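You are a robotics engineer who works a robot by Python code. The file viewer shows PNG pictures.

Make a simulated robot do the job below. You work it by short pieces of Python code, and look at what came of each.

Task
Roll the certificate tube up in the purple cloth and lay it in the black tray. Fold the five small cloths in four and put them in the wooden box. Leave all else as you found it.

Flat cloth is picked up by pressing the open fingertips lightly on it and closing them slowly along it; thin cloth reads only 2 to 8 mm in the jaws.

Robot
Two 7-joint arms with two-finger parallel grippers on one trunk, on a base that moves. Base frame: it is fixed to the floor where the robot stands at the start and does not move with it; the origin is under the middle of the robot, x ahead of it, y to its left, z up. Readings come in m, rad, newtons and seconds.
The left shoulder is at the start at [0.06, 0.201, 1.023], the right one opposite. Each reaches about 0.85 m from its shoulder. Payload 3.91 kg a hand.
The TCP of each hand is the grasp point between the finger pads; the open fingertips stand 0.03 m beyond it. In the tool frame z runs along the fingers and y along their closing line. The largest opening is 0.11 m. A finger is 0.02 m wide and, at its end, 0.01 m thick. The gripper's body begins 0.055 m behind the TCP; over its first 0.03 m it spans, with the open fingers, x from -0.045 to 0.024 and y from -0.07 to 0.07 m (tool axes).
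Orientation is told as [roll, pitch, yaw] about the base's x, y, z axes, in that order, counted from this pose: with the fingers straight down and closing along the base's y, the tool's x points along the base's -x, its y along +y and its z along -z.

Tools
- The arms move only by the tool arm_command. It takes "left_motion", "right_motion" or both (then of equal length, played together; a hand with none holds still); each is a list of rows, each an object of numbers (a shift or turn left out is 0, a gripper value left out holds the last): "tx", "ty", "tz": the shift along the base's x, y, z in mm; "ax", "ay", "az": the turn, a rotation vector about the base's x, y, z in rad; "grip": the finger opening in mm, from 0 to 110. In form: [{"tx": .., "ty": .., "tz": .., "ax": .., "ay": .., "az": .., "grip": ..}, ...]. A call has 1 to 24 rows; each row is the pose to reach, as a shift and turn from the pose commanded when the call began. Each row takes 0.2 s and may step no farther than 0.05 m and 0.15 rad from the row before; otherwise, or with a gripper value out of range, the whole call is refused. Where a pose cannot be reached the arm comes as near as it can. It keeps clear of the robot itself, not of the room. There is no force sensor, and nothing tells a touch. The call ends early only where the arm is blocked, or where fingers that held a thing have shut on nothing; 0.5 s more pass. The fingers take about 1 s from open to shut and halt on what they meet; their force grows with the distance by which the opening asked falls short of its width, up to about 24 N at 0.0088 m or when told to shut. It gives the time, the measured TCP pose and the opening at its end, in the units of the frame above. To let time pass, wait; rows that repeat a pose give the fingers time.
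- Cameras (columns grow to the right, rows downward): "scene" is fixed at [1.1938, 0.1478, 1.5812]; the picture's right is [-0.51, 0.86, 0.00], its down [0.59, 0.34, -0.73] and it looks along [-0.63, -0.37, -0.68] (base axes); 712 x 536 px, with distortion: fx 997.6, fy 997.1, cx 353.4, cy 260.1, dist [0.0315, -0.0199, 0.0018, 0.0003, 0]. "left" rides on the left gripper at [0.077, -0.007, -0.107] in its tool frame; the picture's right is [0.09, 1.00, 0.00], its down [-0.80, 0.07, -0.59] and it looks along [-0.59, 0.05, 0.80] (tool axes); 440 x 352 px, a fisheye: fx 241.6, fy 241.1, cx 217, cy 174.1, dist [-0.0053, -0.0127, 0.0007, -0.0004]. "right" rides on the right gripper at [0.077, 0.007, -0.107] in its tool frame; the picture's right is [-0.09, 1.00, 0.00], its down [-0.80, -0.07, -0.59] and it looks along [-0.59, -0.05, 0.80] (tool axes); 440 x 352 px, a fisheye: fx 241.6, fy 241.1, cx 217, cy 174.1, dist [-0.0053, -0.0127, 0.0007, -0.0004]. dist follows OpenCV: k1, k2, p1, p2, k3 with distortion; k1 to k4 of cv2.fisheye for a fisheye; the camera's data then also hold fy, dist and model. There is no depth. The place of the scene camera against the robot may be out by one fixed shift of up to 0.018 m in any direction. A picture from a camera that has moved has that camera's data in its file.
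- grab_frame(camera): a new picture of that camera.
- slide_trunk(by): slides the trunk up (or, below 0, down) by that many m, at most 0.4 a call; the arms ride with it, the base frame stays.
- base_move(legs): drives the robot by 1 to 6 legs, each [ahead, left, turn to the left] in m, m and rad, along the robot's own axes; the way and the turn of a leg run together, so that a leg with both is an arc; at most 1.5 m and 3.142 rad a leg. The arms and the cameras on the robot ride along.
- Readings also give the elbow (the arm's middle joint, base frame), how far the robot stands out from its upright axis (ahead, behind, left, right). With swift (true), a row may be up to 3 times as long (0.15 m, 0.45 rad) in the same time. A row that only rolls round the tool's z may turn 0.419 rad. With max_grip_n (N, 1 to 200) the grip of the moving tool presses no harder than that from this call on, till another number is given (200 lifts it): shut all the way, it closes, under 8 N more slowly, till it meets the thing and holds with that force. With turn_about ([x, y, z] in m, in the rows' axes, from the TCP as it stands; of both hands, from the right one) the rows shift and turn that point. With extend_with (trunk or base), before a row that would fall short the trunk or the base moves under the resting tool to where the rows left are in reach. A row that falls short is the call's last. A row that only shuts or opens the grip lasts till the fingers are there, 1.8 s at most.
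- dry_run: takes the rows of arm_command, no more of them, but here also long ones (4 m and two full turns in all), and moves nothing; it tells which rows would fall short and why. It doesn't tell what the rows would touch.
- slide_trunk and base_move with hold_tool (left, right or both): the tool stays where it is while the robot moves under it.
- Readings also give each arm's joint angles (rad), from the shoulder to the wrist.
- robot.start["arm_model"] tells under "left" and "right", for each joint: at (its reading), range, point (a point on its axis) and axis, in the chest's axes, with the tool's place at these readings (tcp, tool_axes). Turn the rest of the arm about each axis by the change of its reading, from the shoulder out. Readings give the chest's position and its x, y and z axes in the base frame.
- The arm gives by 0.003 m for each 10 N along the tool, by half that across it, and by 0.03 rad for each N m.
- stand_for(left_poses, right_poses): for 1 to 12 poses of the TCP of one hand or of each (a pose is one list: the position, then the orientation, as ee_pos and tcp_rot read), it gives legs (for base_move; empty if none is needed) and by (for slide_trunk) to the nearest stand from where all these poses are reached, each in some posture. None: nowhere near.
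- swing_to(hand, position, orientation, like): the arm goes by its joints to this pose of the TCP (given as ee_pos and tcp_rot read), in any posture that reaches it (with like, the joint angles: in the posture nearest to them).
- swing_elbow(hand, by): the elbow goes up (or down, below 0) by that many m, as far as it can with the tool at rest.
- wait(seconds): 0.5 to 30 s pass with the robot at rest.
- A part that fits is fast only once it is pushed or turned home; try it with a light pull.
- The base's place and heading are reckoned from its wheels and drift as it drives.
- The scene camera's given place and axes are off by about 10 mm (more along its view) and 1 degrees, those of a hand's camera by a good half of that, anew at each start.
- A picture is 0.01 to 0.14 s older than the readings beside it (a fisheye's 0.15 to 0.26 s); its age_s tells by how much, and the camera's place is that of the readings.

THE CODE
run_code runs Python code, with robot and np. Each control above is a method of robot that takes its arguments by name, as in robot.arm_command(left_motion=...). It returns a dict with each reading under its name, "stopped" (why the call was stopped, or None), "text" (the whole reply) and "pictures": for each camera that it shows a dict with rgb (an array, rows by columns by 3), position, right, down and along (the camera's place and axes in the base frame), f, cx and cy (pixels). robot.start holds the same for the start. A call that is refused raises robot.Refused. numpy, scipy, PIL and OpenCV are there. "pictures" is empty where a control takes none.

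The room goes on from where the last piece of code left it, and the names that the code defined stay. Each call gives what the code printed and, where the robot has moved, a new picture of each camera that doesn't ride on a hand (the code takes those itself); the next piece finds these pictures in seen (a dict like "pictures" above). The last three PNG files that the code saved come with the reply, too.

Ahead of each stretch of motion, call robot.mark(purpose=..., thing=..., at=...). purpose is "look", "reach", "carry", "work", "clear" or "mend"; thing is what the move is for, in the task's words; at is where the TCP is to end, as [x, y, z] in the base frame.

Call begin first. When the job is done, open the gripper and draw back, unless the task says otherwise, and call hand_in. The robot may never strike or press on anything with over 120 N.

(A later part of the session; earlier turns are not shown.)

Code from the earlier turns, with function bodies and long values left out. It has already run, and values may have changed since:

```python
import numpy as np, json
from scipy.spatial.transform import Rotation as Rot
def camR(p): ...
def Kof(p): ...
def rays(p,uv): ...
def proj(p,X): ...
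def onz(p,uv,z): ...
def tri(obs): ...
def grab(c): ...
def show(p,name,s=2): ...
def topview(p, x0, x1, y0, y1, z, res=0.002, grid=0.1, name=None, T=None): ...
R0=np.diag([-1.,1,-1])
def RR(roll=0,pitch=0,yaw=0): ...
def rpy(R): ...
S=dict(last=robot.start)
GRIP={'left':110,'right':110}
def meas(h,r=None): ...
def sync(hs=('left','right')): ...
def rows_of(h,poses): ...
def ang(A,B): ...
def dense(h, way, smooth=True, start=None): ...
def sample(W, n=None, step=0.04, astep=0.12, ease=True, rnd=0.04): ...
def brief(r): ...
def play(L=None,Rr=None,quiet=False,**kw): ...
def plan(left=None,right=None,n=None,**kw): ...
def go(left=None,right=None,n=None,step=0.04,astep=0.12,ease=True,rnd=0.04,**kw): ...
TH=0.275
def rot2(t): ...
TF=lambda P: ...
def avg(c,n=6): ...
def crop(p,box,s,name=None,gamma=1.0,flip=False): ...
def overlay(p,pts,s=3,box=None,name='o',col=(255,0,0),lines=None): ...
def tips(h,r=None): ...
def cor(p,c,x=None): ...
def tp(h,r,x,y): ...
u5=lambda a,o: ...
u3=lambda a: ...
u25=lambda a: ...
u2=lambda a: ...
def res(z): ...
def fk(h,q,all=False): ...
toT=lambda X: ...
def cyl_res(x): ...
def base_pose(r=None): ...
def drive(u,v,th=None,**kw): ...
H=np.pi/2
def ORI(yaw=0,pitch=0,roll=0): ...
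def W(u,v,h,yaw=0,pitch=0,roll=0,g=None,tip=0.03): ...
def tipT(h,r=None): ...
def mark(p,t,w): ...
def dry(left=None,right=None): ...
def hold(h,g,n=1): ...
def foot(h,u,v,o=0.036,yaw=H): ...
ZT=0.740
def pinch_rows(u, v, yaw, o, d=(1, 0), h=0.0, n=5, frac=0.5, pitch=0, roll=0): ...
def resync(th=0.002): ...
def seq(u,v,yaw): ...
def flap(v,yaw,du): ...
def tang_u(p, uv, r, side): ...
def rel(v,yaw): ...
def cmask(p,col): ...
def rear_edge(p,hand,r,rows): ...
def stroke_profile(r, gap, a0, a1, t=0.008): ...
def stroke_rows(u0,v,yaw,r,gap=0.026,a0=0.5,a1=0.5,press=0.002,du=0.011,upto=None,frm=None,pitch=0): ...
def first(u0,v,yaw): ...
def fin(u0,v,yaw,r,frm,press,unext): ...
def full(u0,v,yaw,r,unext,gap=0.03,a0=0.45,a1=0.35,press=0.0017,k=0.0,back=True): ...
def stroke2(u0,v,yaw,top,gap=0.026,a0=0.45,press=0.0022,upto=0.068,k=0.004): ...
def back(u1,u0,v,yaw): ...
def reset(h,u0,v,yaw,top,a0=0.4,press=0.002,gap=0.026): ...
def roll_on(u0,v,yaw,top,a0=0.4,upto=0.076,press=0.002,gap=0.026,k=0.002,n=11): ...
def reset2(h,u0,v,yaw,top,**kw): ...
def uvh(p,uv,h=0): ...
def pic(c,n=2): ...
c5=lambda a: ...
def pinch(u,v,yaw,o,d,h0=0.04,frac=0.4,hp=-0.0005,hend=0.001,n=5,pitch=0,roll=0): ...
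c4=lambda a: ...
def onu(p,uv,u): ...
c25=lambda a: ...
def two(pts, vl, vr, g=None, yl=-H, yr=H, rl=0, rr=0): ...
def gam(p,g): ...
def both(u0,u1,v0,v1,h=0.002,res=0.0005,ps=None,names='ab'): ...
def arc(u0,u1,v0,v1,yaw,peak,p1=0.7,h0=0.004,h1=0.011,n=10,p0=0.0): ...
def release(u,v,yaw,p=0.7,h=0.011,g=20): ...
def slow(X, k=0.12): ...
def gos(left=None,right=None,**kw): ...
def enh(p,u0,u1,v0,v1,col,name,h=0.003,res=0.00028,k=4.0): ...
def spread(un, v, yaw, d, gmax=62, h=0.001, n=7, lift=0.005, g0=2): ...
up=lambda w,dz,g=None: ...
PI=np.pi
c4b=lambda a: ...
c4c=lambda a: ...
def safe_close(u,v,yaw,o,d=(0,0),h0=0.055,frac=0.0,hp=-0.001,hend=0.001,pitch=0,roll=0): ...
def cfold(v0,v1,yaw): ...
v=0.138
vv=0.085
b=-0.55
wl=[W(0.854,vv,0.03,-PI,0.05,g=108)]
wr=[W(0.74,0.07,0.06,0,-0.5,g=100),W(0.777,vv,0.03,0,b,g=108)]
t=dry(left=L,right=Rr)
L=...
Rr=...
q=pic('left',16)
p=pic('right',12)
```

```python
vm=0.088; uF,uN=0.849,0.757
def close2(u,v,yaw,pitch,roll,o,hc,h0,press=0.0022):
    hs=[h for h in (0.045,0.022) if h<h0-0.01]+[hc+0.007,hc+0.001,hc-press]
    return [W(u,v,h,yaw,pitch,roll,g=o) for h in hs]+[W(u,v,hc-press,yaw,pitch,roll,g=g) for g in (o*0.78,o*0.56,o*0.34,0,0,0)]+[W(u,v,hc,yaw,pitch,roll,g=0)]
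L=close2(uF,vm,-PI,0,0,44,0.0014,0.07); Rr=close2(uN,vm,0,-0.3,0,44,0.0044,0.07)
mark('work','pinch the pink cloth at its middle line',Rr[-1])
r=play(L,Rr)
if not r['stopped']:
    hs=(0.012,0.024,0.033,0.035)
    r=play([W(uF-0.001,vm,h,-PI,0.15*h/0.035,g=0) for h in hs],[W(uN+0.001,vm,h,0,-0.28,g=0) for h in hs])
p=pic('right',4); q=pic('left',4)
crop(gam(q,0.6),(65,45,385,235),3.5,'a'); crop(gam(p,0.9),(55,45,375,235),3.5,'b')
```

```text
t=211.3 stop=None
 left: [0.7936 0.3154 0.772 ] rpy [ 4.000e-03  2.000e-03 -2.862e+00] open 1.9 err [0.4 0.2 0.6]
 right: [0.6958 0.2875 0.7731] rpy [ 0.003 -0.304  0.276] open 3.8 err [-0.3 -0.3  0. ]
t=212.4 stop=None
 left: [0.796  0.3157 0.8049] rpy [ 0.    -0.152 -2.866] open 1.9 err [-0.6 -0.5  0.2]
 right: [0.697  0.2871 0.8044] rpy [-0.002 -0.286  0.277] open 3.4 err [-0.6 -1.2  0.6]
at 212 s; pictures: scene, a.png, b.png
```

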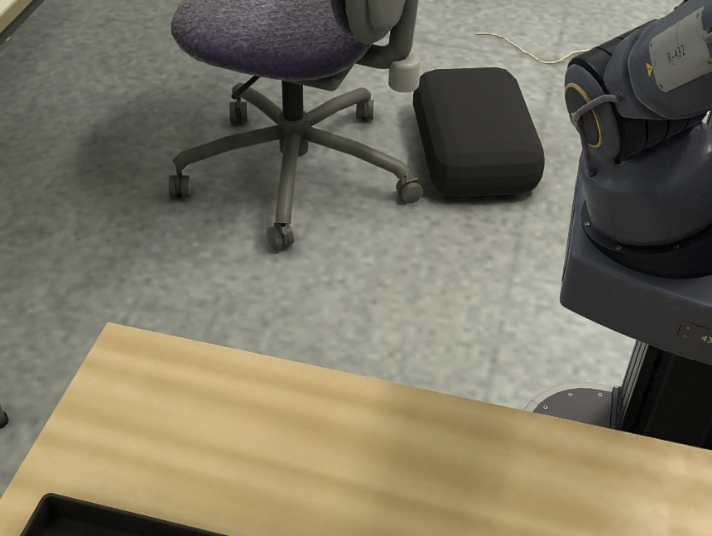

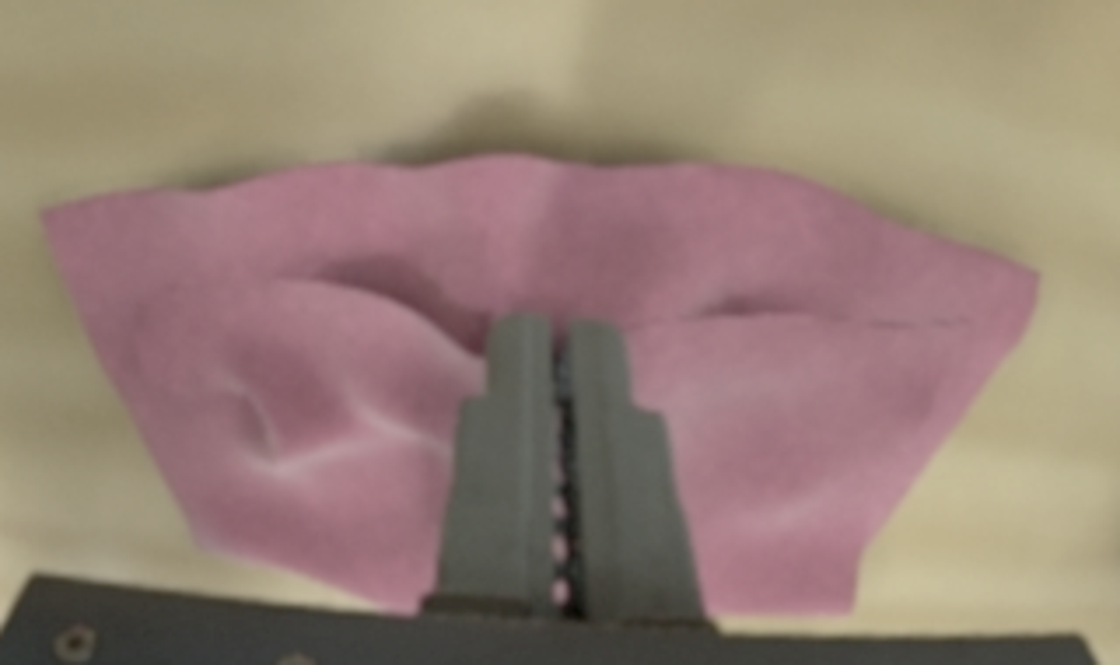

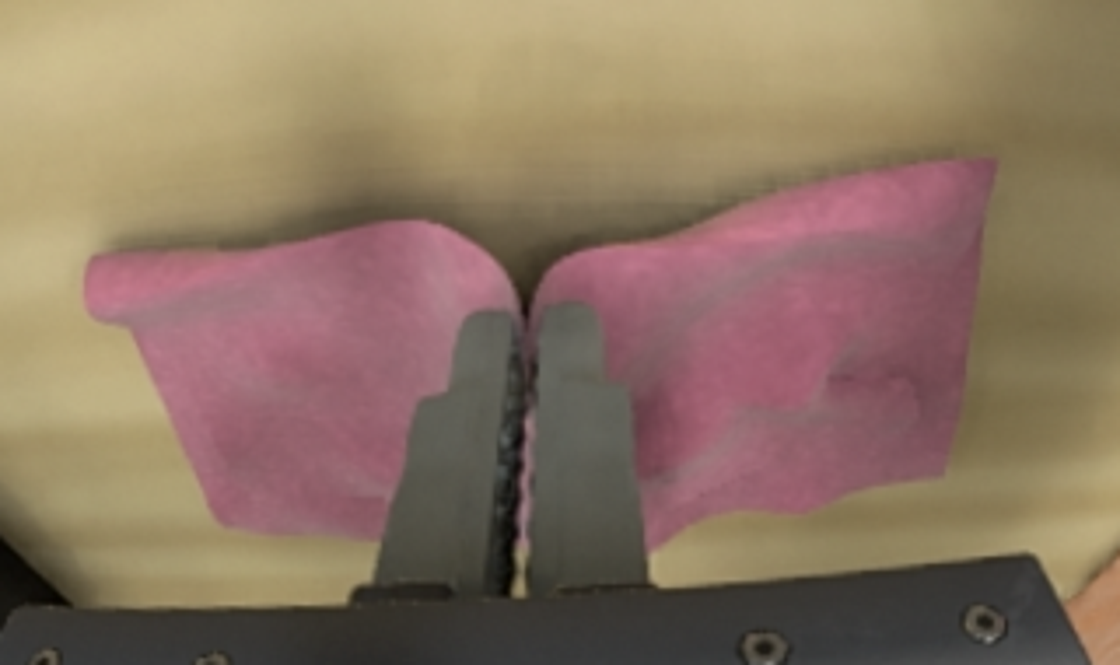

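```python
c35=lambda a:(np.array(a)/3.5-.5+(65,45))
print(uvh(q,[c35(a) for a in ((420,168),(520,155),(620,167),(680,165),(42,212),(1040,273))],0.002))
lf=0.24
mark('mend','pinch the pink cloth at its middle line',W(0.85,vm,0.004,-PI,lf))
L=[W(0.848,vm,0.022,-PI,0.18,g=0),W(0.848,vm,0.011,-PI,0.22,g=0),W(0.848,vm,0.009,-PI,lf,g=30),W(0.849,vm,0.009,-PI,lf,g=48),W(0.85,vm,0.0085,-PI,lf,g=48),W(0.85,vm,0.008,-PI,lf,g=48)]
Rr=[W(uN+0.001,vm,0.024,0,-0.28,g=0),W(uN+0.001,vm,0.014,0,-0.28,g=0),W(uN+0.001,vm,0.011,0,-0.28,g=0)]
t=dry(left=L,right=Rr); print(t)
r=play(L,Rr)
q=pic('left',12); enh(q,0.78,0.89,0.0,0.18,'pink','b',k=3,res=0.00018); overlay(gam(q,0.6),None,6,(125,85,325,215),'a',lines=[[TF([0.8595,vm+s*0.024,ZT+0.001]),TF([0.8595,vm+s*0.034,ZT+0.001])] for s in (-1,1)])
```

```text
[[ 0.8687  0.1168]
 [ 0.8731  0.0971]
 [ 0.8725  0.0772]
 [ 0.8744  0.0653]
 [ 0.8574  0.2067]
 [ 0.8632 -0.0265]]
every row is in reach
t=213.7 stop=None
 left: [0.8008 0.3174 0.7768] rpy [ 2.000e-03 -2.370e-01 -2.868e+00] open 48.3 err [-0.2 -0.  -0.3]
 right: [0.6967 0.2874 0.7802] rpy [-0.002 -0.284  0.277] open 3.4 err [-0.9 -0.9  0.4]
at 214 s; pictures: scene, b.png, a.png
```

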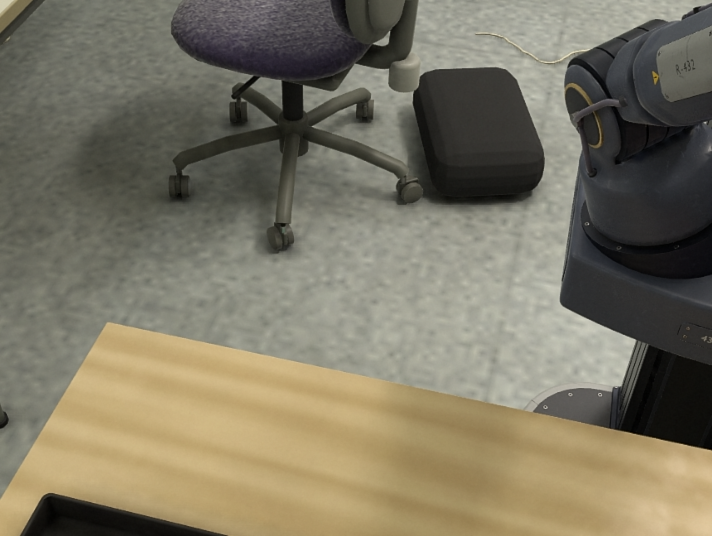

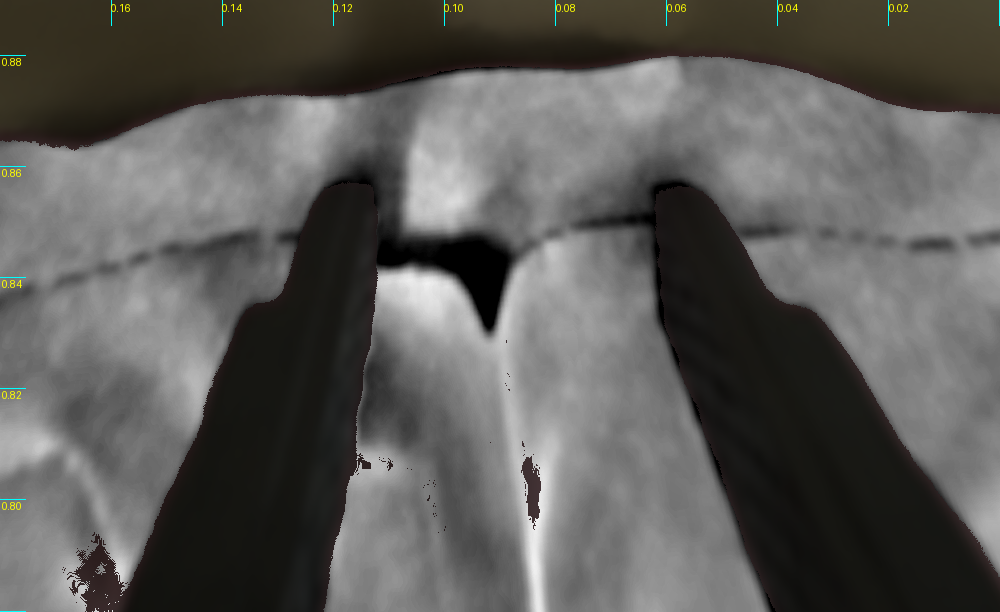

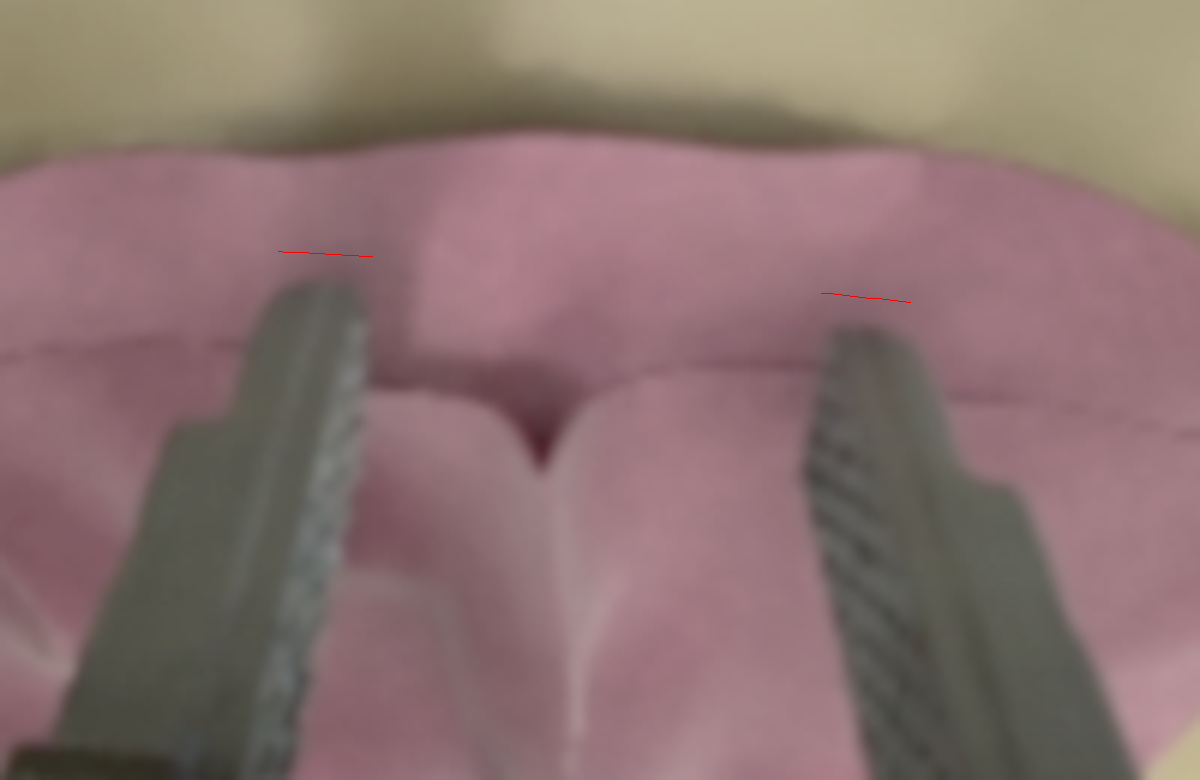

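```python
L=close2(0.85,vm,-PI,lf,0,48,0.0036,0.008)[1:]
r=play(L)
if not r['stopped']:
    hs=(0.012,0.024,0.033,0.035)
    r=play([W(0.85,vm,h,-PI,lf,g=0) for h in hs],[W(uN+0.001,vm,max(h,0.014),0,-0.28,g=0) for h in hs])
p=pic('right',4); q=pic('left',4)
crop(gam(q,0.6),(65,45,385,235),3.5,'a'); crop(gam(p,0.9),(55,45,375,235),3.5,'b')
```

```text
t=217.4 stop=None
 left: [0.801  0.3172 0.7731] rpy [ 0.    -0.236 -2.868] open 2.7 err [-0.  -0.2  0.4]
 right: [0.6968 0.2873 0.7801] rpy [-0.002 -0.284  0.276] open 3.4 err [-0.8 -1.   0.3]
t=218.5 stop=None
 left: [0.8008 0.3167 0.8038] rpy [ 0.    -0.236 -2.868] open 2.7 err [-0.2 -0.7 -0.3]
 right: [0.6972 0.2878 0.8042] rpy [ 0.    -0.286  0.276] open 3.4 err [-0.4 -0.5  0.4]
at 219 s; pictures: scene, a.png, b.png
```

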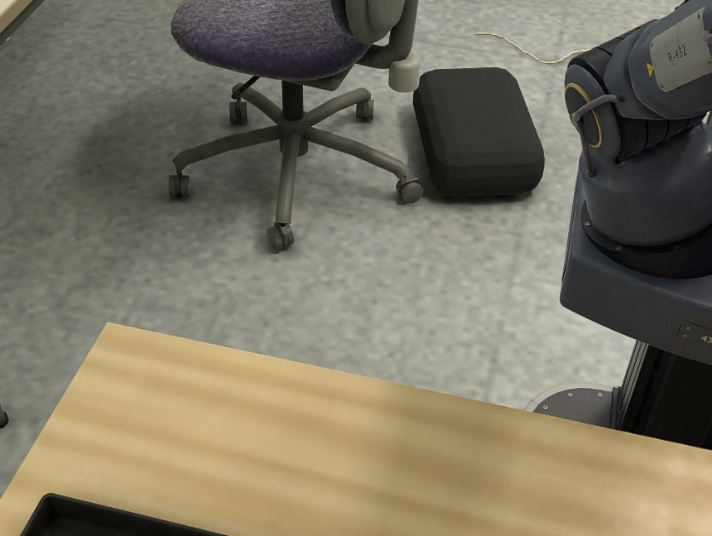

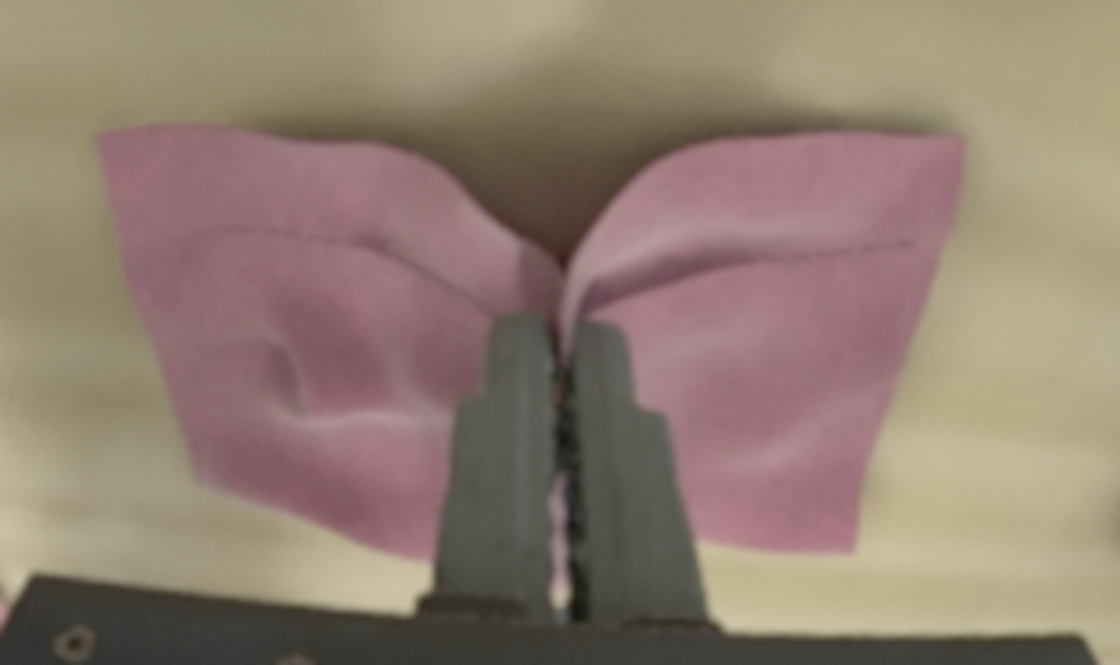

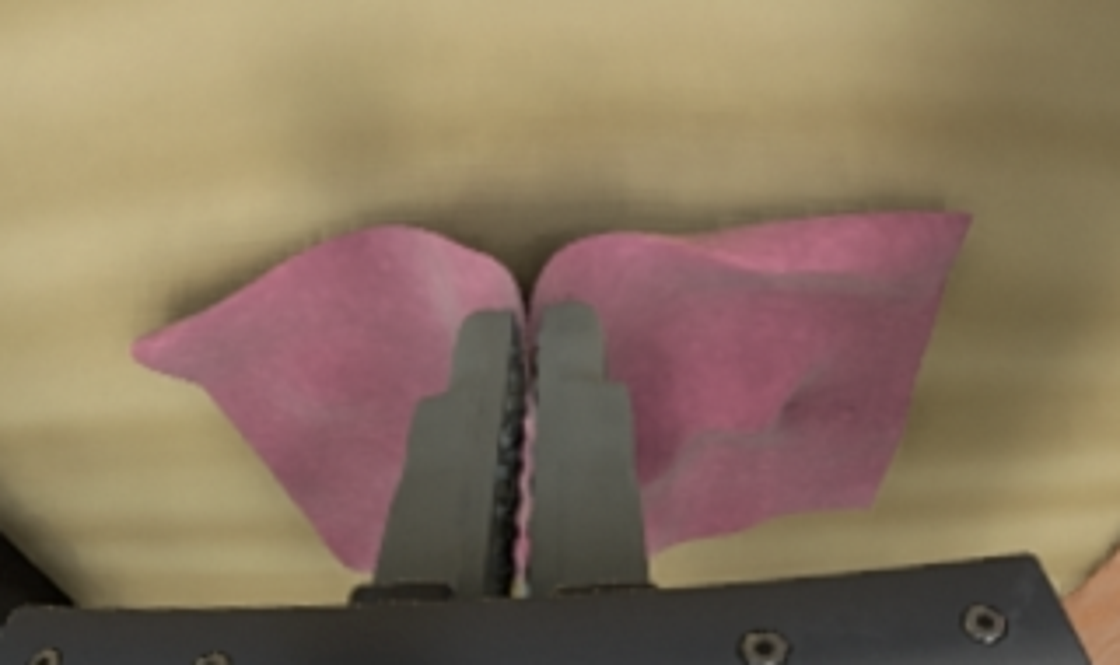

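```python
def PW(h,u,v,ht,psi,s,lean,pitch=0,g=None,yaw0=None):
    sg=1 if h=='left' else -1; y0=(-sg*H) if yaw0 is None else yaw0
    R=rot2(TH+psi)@Rot.from_rotvec([0,pitch,0]).as_matrix()@Rot.from_rotvec([-sg*lean,0,0]).as_matrix()@rot2(y0)@R0
    c=np.array([u,v,ZT+ht])+rot2(psi)@[0,sg*s/2,0]
    return (TF(c)-R[:,2]*0.03,R,g)
def pair(path,s,lean=(0.24,0.28),g=None,yaw0=(None,None)):
    # path rows: (u,v,h,psi,pitch[,g])
    return [[PW(h,q[0],q[1],q[2],q[3],s,lean[i],q[4],q[5] if len(q)>5 else g,yaw0[i]) for q in path] for i,h in enumerate(('left','right'))]
def interp_path(way,step=0.035,astep=0.12,n=None,rnd=0.02):
    Wp=np.array(way,float); c=[0]
    for a,b in zip(Wp[:-1],Wp[1:]): c.append(c[-1]+max(np.linalg.norm(b[:3]-a[:3])/step,np.linalg.norm(b[3:5]-a[3:5])/astep,1e-3))
    c=np.array(c); Lc=c[-1]; n=n or int(np.ceil(Lc+1)); vv=np.ones(n); vv[0]=0.6; vv[-1]=0.4; ss=np.cumsum(vv)/vv.sum()*Lc
    f=lambda x:np.array([np.interp(x,c,Wp[:,k]) for k in range(Wp.shape[1])])
    out=[]
    for x in ss:
        w=max(0,min(rnd/step,x,Lc-x)); out.append(np.mean([f(x+e) for e in np.linspace(-w,w,7)],0))
    return out
def reach(w,h,ur,vr,zs=1.023):
    sh=TF([ur+0.0585,vr+(0.201 if h=='left' else -0.201),zs]); return np.linalg.norm(w[0]-w[1][:,2]*0.205-sh)
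sp=0.092
for pth in ((1.125,-0.016,0.18,0,-0.55),(1.125,-0.016,0.12,0,-0.55),(1.07,-0.016,0.05,0,-0.4),(1.028,-0.016,0.012,0,-0.2)):
    a,b=pair([pth],sp); print(pth,round(reach(a[0],'left',0.33,-0.01),3),round(reach(b[0],'right',0.33,-0.01),3))
path=interp_path([(0.804,0.088,0.035,-H,0),(0.804,0.088,0.125,-H,0),(0.82,0.09,0.175,-1.0,-0.1),(0.84,0.09,0.185,0,-0.35)],astep=0.135)
L,Rr=pair(path,sp,g=0)
t=dry(left=L,right=Rr); print(len(L),t)
if 'every row' in t:
    mark('carry','pink cloth, folded in four',Rr[-1])
    r=play(slow(L),slow(Rr))
    p=pic('right',3); q=pic('left',3); show(p,'a',2); show(gam(q,0.8),'b',2)
```

```text
(1.125, -0.016, 0.18, 0, -0.55) 0.633 0.631
(1.125, -0.016, 0.12, 0, -0.55) 0.627 0.625
(1.07, -0.016, 0.05, 0, -0.4) 0.602 0.6
(1.028, -0.016, 0.012, 0, -0.2) 0.605 0.603
16 every row is in reach
t=222.4 stop=None
 left: [0.7594 0.3631 0.9525] rpy [ 0.36  -0.225 -1.379] open 2.7 err [-0.6 -0.   0.1]
 right: [0.7891 0.2588 0.9522] rpy [-0.361 -0.267  1.941] open 3.4 err [-0.1 -1.   0.1]
at 223 s; pictures: scene, a.png, b.png
```

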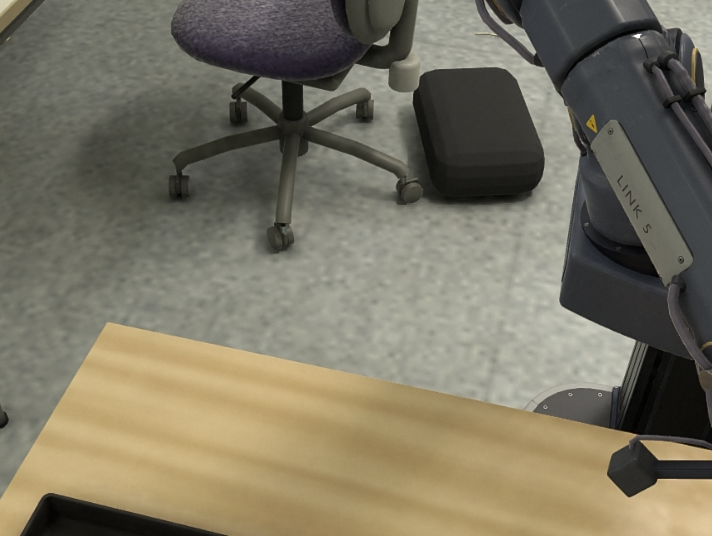

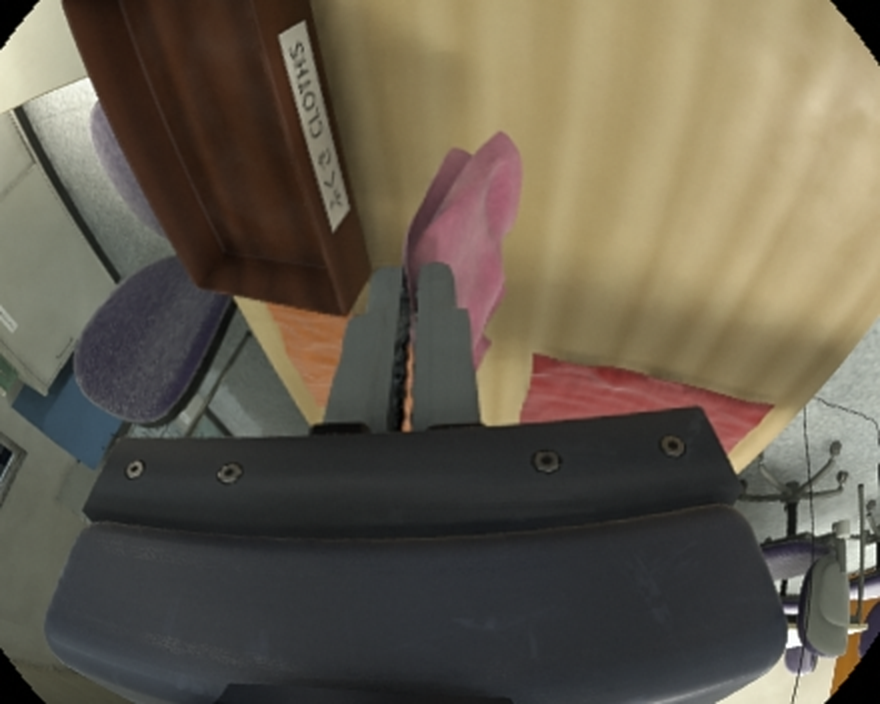

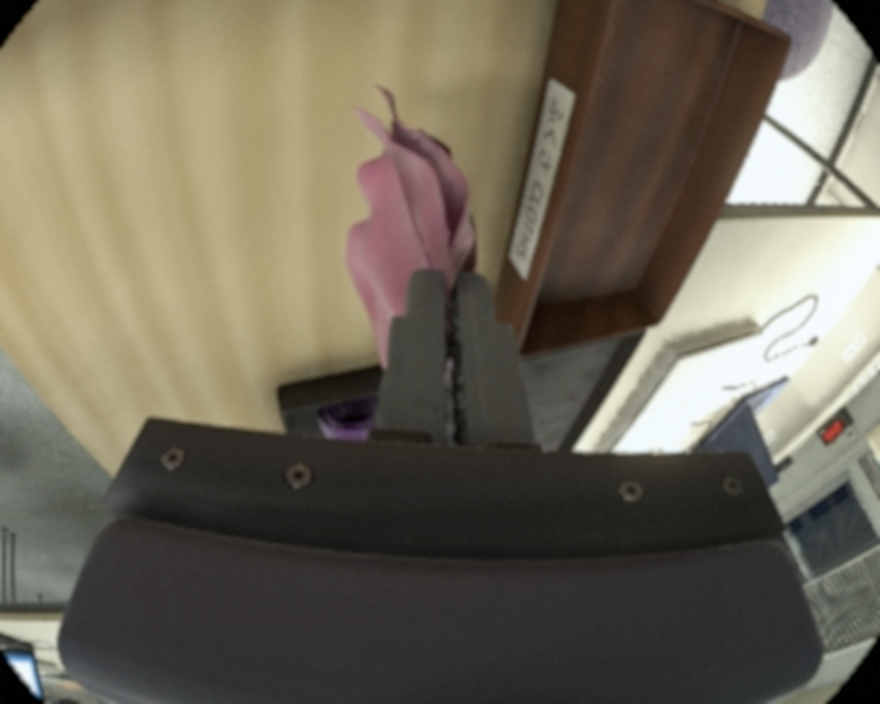

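```python
import inspect
print(tipT('left'), tipT('right'), GRIP)
```

```text
[0.83947546 0.13612308 0.1851308 ] [0.83957047 0.04317669 0.18512816] {'left': 0, 'right': 0}
at 223 s; pictures: none, as the robot has not moved
```

```python
pr,pl=pic('right',3),pic('left',3)
show(pr,'a',2); show(gam(pl,0.75),'b',2)
print(S['last']['text'])
```

```text
clock: 222.4
left_ee_pos: [0.7594, 0.3631, 0.9525]
left_tcp_rot: [0.36, -0.225, -1.379]
left_opening: 0.0027
left_joint angles: [-0.264, 0.689, 0.087, 1.532, -0.407, 0.661, -1.065]
left_elbow: [0.414, 0.471, 1.287]
right_ee_pos: [0.7891, 0.2588, 0.9522]
right_tcp_rot: [-0.361, -0.267, 1.941]
right_opening: 0.0034
right_joint angles: [0.063, 0.689, 0.457, 1.567, -0.661, 0.716, -0.958]
right_elbow: [0.57, -0.047, 1.263]
left joints allow a turn about the tool's z of: [2.269, -5.061]
right joints allow a turn about the tool's z of: [5.236, -2.269]
trunk travel left (down, up): [-0.467, 0.123]
robot x, y, heading: [0.2228, 0.1692, 0.275]
stands out: [0.61, 0.29, 0.31, 0.38]
chest position: [0.2246, 0.1691, 1.0222]
chest axes: [[0.9613, 0.2755, -0.0023], [-0.2755, 0.9613, 0.0002], [0.0023, 0.0005, 1.0]]
at 223 s; pictures: a.png, b.png
```

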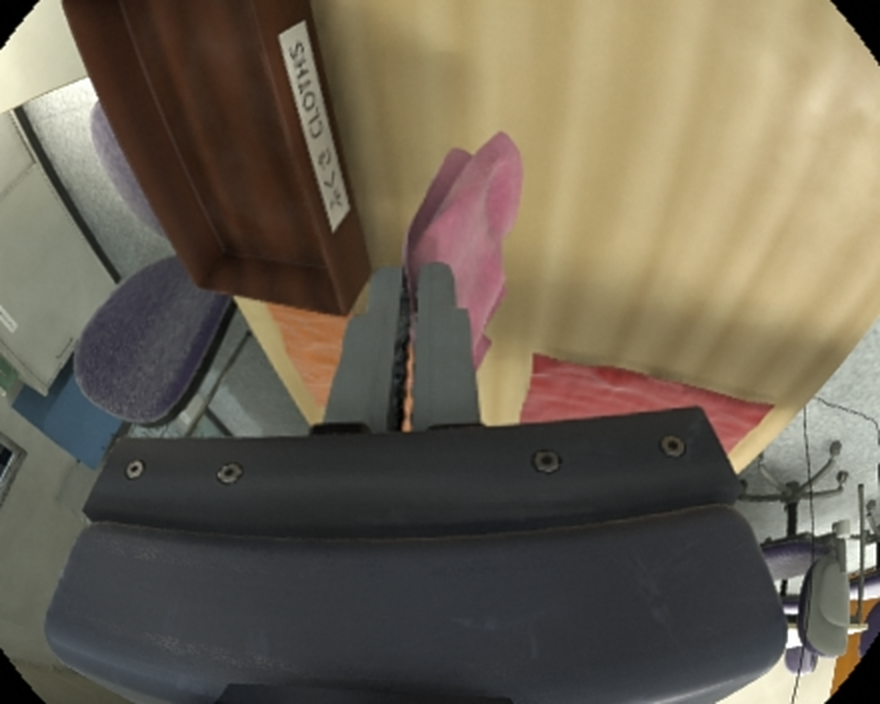

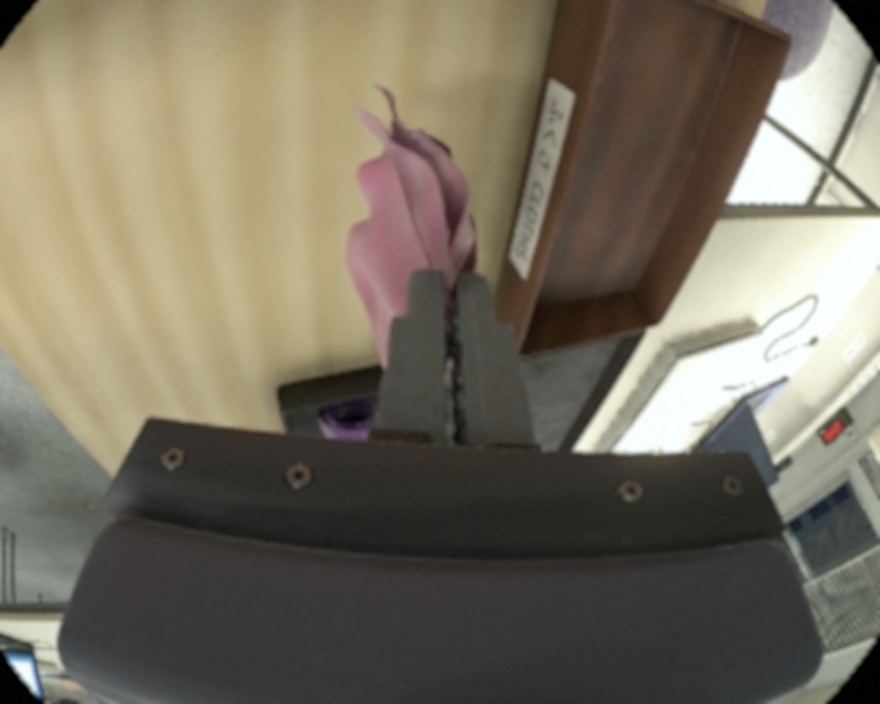

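```python
mark('carry','pink cloth',TF([0.908,-0.02,ZT+0.21]))
r=drive(0.33,-0.01)
print(tipT('left'),tipT('right'), r['left_opening'], r['right_opening'])
pr,pl=pic('right',3),pic('left',3)
def boxlines(u0=0.975,u1=1.155,v0=-0.097,v1=0.237,h=0.056):
    c=[(u0,v0),(u1,v0),(u1,v1),(u0,v1),(u0,v0)]
    return [[TF([u,v,ZT+h]) for u,v in c],[TF([u,v,ZT]) for u,v in c]]
overlay(pr,None,s=2.5,name='a',lines=boxlines(),col=(0,255,0)); overlay(gam(pl,0.75),None,s=2.5,name='b',lines=boxlines(),col=(0,255,0))
```

```text
base [ 0.3303 -0.0102  0.    ] 0.2751 [0.3145, 0.0785, 0.276] None
[0.90786532 0.02123947 0.18421025] [ 0.90728221 -0.07126009  0.18493282] 0.0027 0.0034
at 225 s; pictures: scene, a.png, b.png
```

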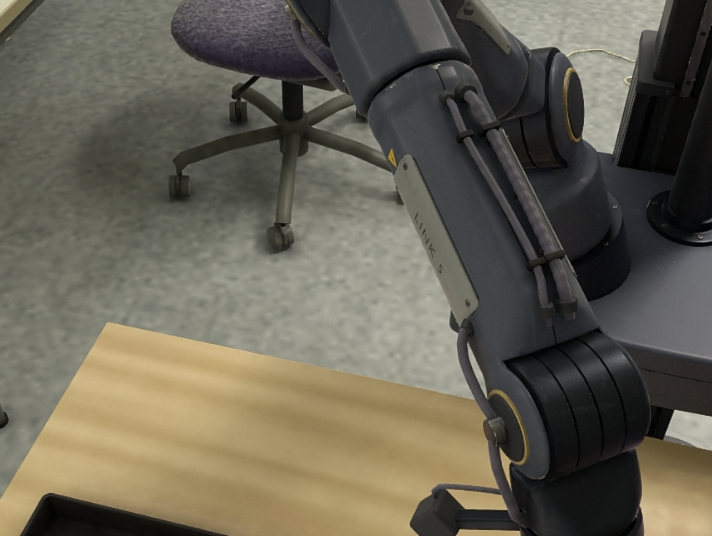

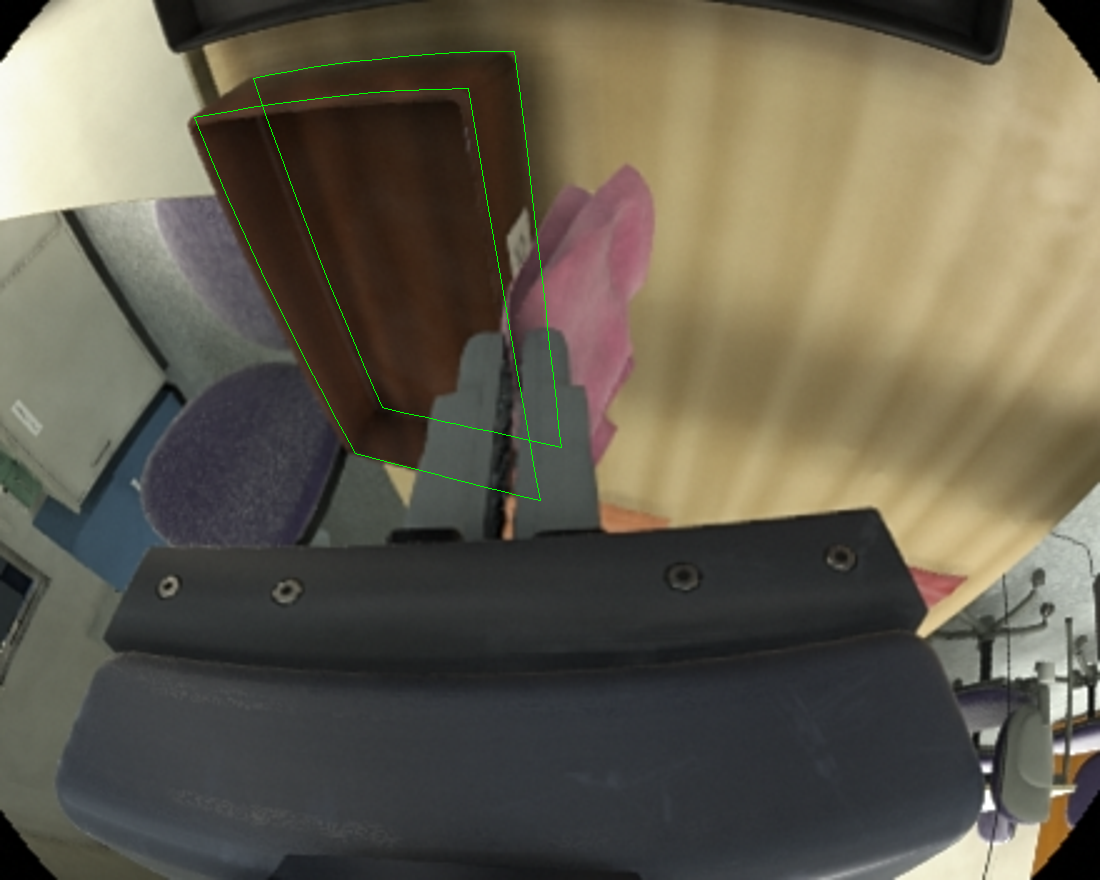

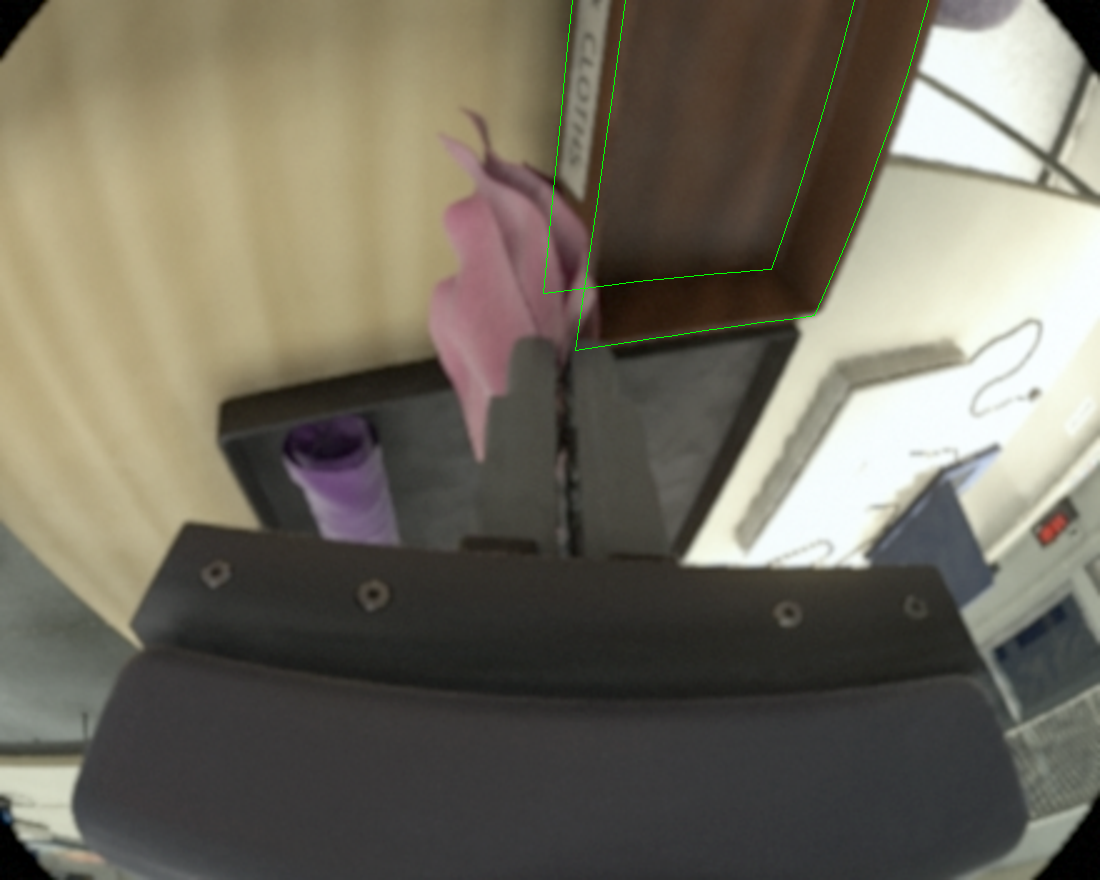

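```python
sp=0.092
c0=(tipT('left')+tipT('right'))/2
way=[(c0[0],c0[1],c0[2],0,-0.35),(1.105,-0.010,0.178,0,-0.55)]
L,Rr=pair(interp_path(way,step=0.035),sp)
print(dry(L[-1:],Rr[-1:])[:300])
mark('carry','pink cloth',Rr[-1])
r=play(slow(L),slow(Rr))
pr,pl=pic('right',3),pic('left',3)
overlay(pr,None,s=2.5,name='a',lines=boxlines(),col=(0,255,0)); overlay(gam(pl,0.75),None,s=2.5,name='b',lines=boxlines(),col=(0,255,0))
```

```text
every row is in reach
t=227.0 stop=None
 left: [1.0376 0.3383 0.943 ] rpy [ 0.564 -0.204 -1.424] open 2.7 err [0.5 0.9 0.2]
 right: [1.0664 0.2347 0.9431] rpy [-0.565 -0.234  2.   ] open 3.4 err [-0.   0.6  0.5]
at 227 s; pictures: scene, a.png, b.png
```

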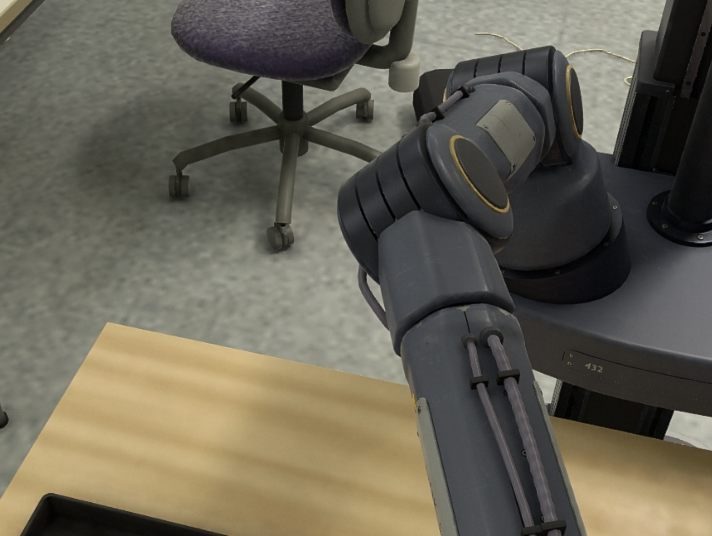

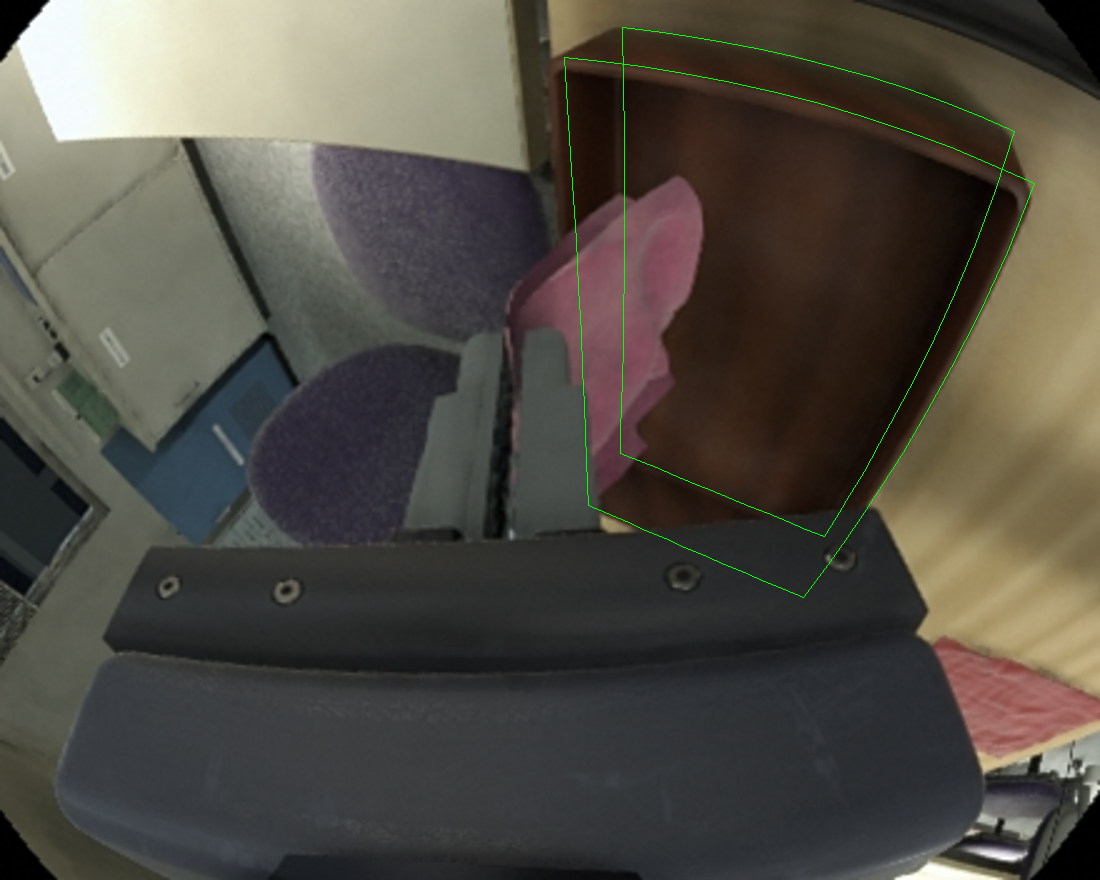

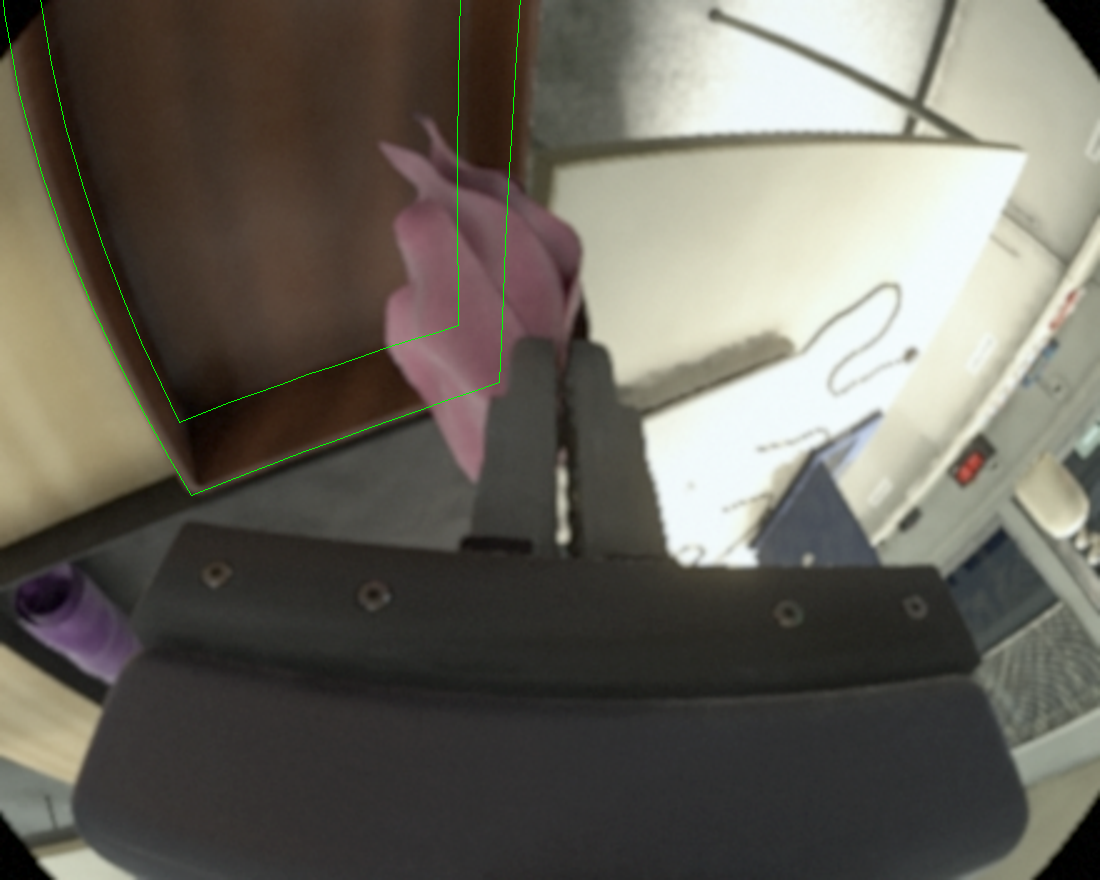

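```python
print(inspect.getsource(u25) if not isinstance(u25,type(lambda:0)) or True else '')
print('far rim R',uvh(pr,u25([(553,70),(555,150),(557,220)]),0.056))
print('far rim L',uvh(pl,u25([(540,10),(535,80),(528,170)]),0.056))
print('floor far R',uvh(pr,u25([(615,95),(614,150),(613,190)]),0.006))
for h in (0.06,0.075,0.09):
    print(h,'R',uvh(pr,u25([(680,178),(622,196),(700,250),(672,380),(645,445)]),h).tolist())
    print(h,'L',uvh(pl,u25([(380,143),(418,118),(397,222),(386,315),(472,480)]),h).tolist())
print(toT(pr['position'])-[0,0,ZT],toT(pl['position'])-[0,0,ZT])
```

```text
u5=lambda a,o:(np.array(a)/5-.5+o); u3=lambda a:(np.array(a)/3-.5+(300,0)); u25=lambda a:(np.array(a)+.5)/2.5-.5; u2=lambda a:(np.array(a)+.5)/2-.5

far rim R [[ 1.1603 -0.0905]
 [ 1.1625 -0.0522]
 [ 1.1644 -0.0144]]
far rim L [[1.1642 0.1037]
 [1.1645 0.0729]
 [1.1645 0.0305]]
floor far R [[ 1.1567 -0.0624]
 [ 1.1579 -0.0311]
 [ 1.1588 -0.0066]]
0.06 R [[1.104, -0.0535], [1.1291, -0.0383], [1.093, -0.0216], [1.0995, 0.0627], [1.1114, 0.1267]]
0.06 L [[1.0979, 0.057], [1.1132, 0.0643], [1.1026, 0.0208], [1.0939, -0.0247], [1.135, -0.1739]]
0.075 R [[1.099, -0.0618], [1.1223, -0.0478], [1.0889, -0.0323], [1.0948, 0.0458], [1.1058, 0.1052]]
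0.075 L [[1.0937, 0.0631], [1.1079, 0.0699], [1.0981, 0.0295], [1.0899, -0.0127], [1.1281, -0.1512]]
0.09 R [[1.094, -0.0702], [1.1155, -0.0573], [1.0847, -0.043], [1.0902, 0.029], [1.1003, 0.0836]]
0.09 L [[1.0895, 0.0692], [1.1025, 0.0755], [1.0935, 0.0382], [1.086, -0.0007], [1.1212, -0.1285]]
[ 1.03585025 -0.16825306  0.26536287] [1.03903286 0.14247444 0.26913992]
at 227 s; pictures: none, as the robot has not moved
```

```python
way=[(1.105,-0.010,0.178,0,-0.55),(1.134,-0.010,0.125,0,-0.58),(1.078,-0.010,0.062,0,-0.48),(1.032,-0.010,0.017,0,-0.33)]
path=interp_path(way,step=0.02,rnd=0.012)
L,Rr=pair(path,sp)
print(len(L),[round(reach(w,'left',0.33,-0.01),3) for w in L])
t=dry(L,Rr); print(t[:400])
if 'every row' in t:
    mark('carry','pink cloth',Rr[-1])
    r=play(slow(L),slow(Rr))
    pr,pl=pic('right',3),pic('left',3)
    show(gam(pr,0.8),'a',2.5); show(gam(pl,0.7),'b',2.5)
```

```text
12 [np.float64(0.615), np.float64(0.62), np.float64(0.625), np.float64(0.625), np.float64(0.617), np.float64(0.609), np.float64(0.601), np.float64(0.593), np.float64(0.589), np.float64(0.585), np.float64(0.582), np.float64(0.58)]
every row is in reach
t=230.2 stop=None
 left: [0.9721 0.3192 0.7842] rpy [ 0.34  -0.232 -1.37 ] open 2.7 err [-0.3  0.  -0.4]
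 right: [1.0015 0.2157 0.7842] rpy [-0.342 -0.265  1.937] open 3.4 err [-0.2 -0.1 -0.1]
at 230 s; pictures: scene, a.png, b.png
```

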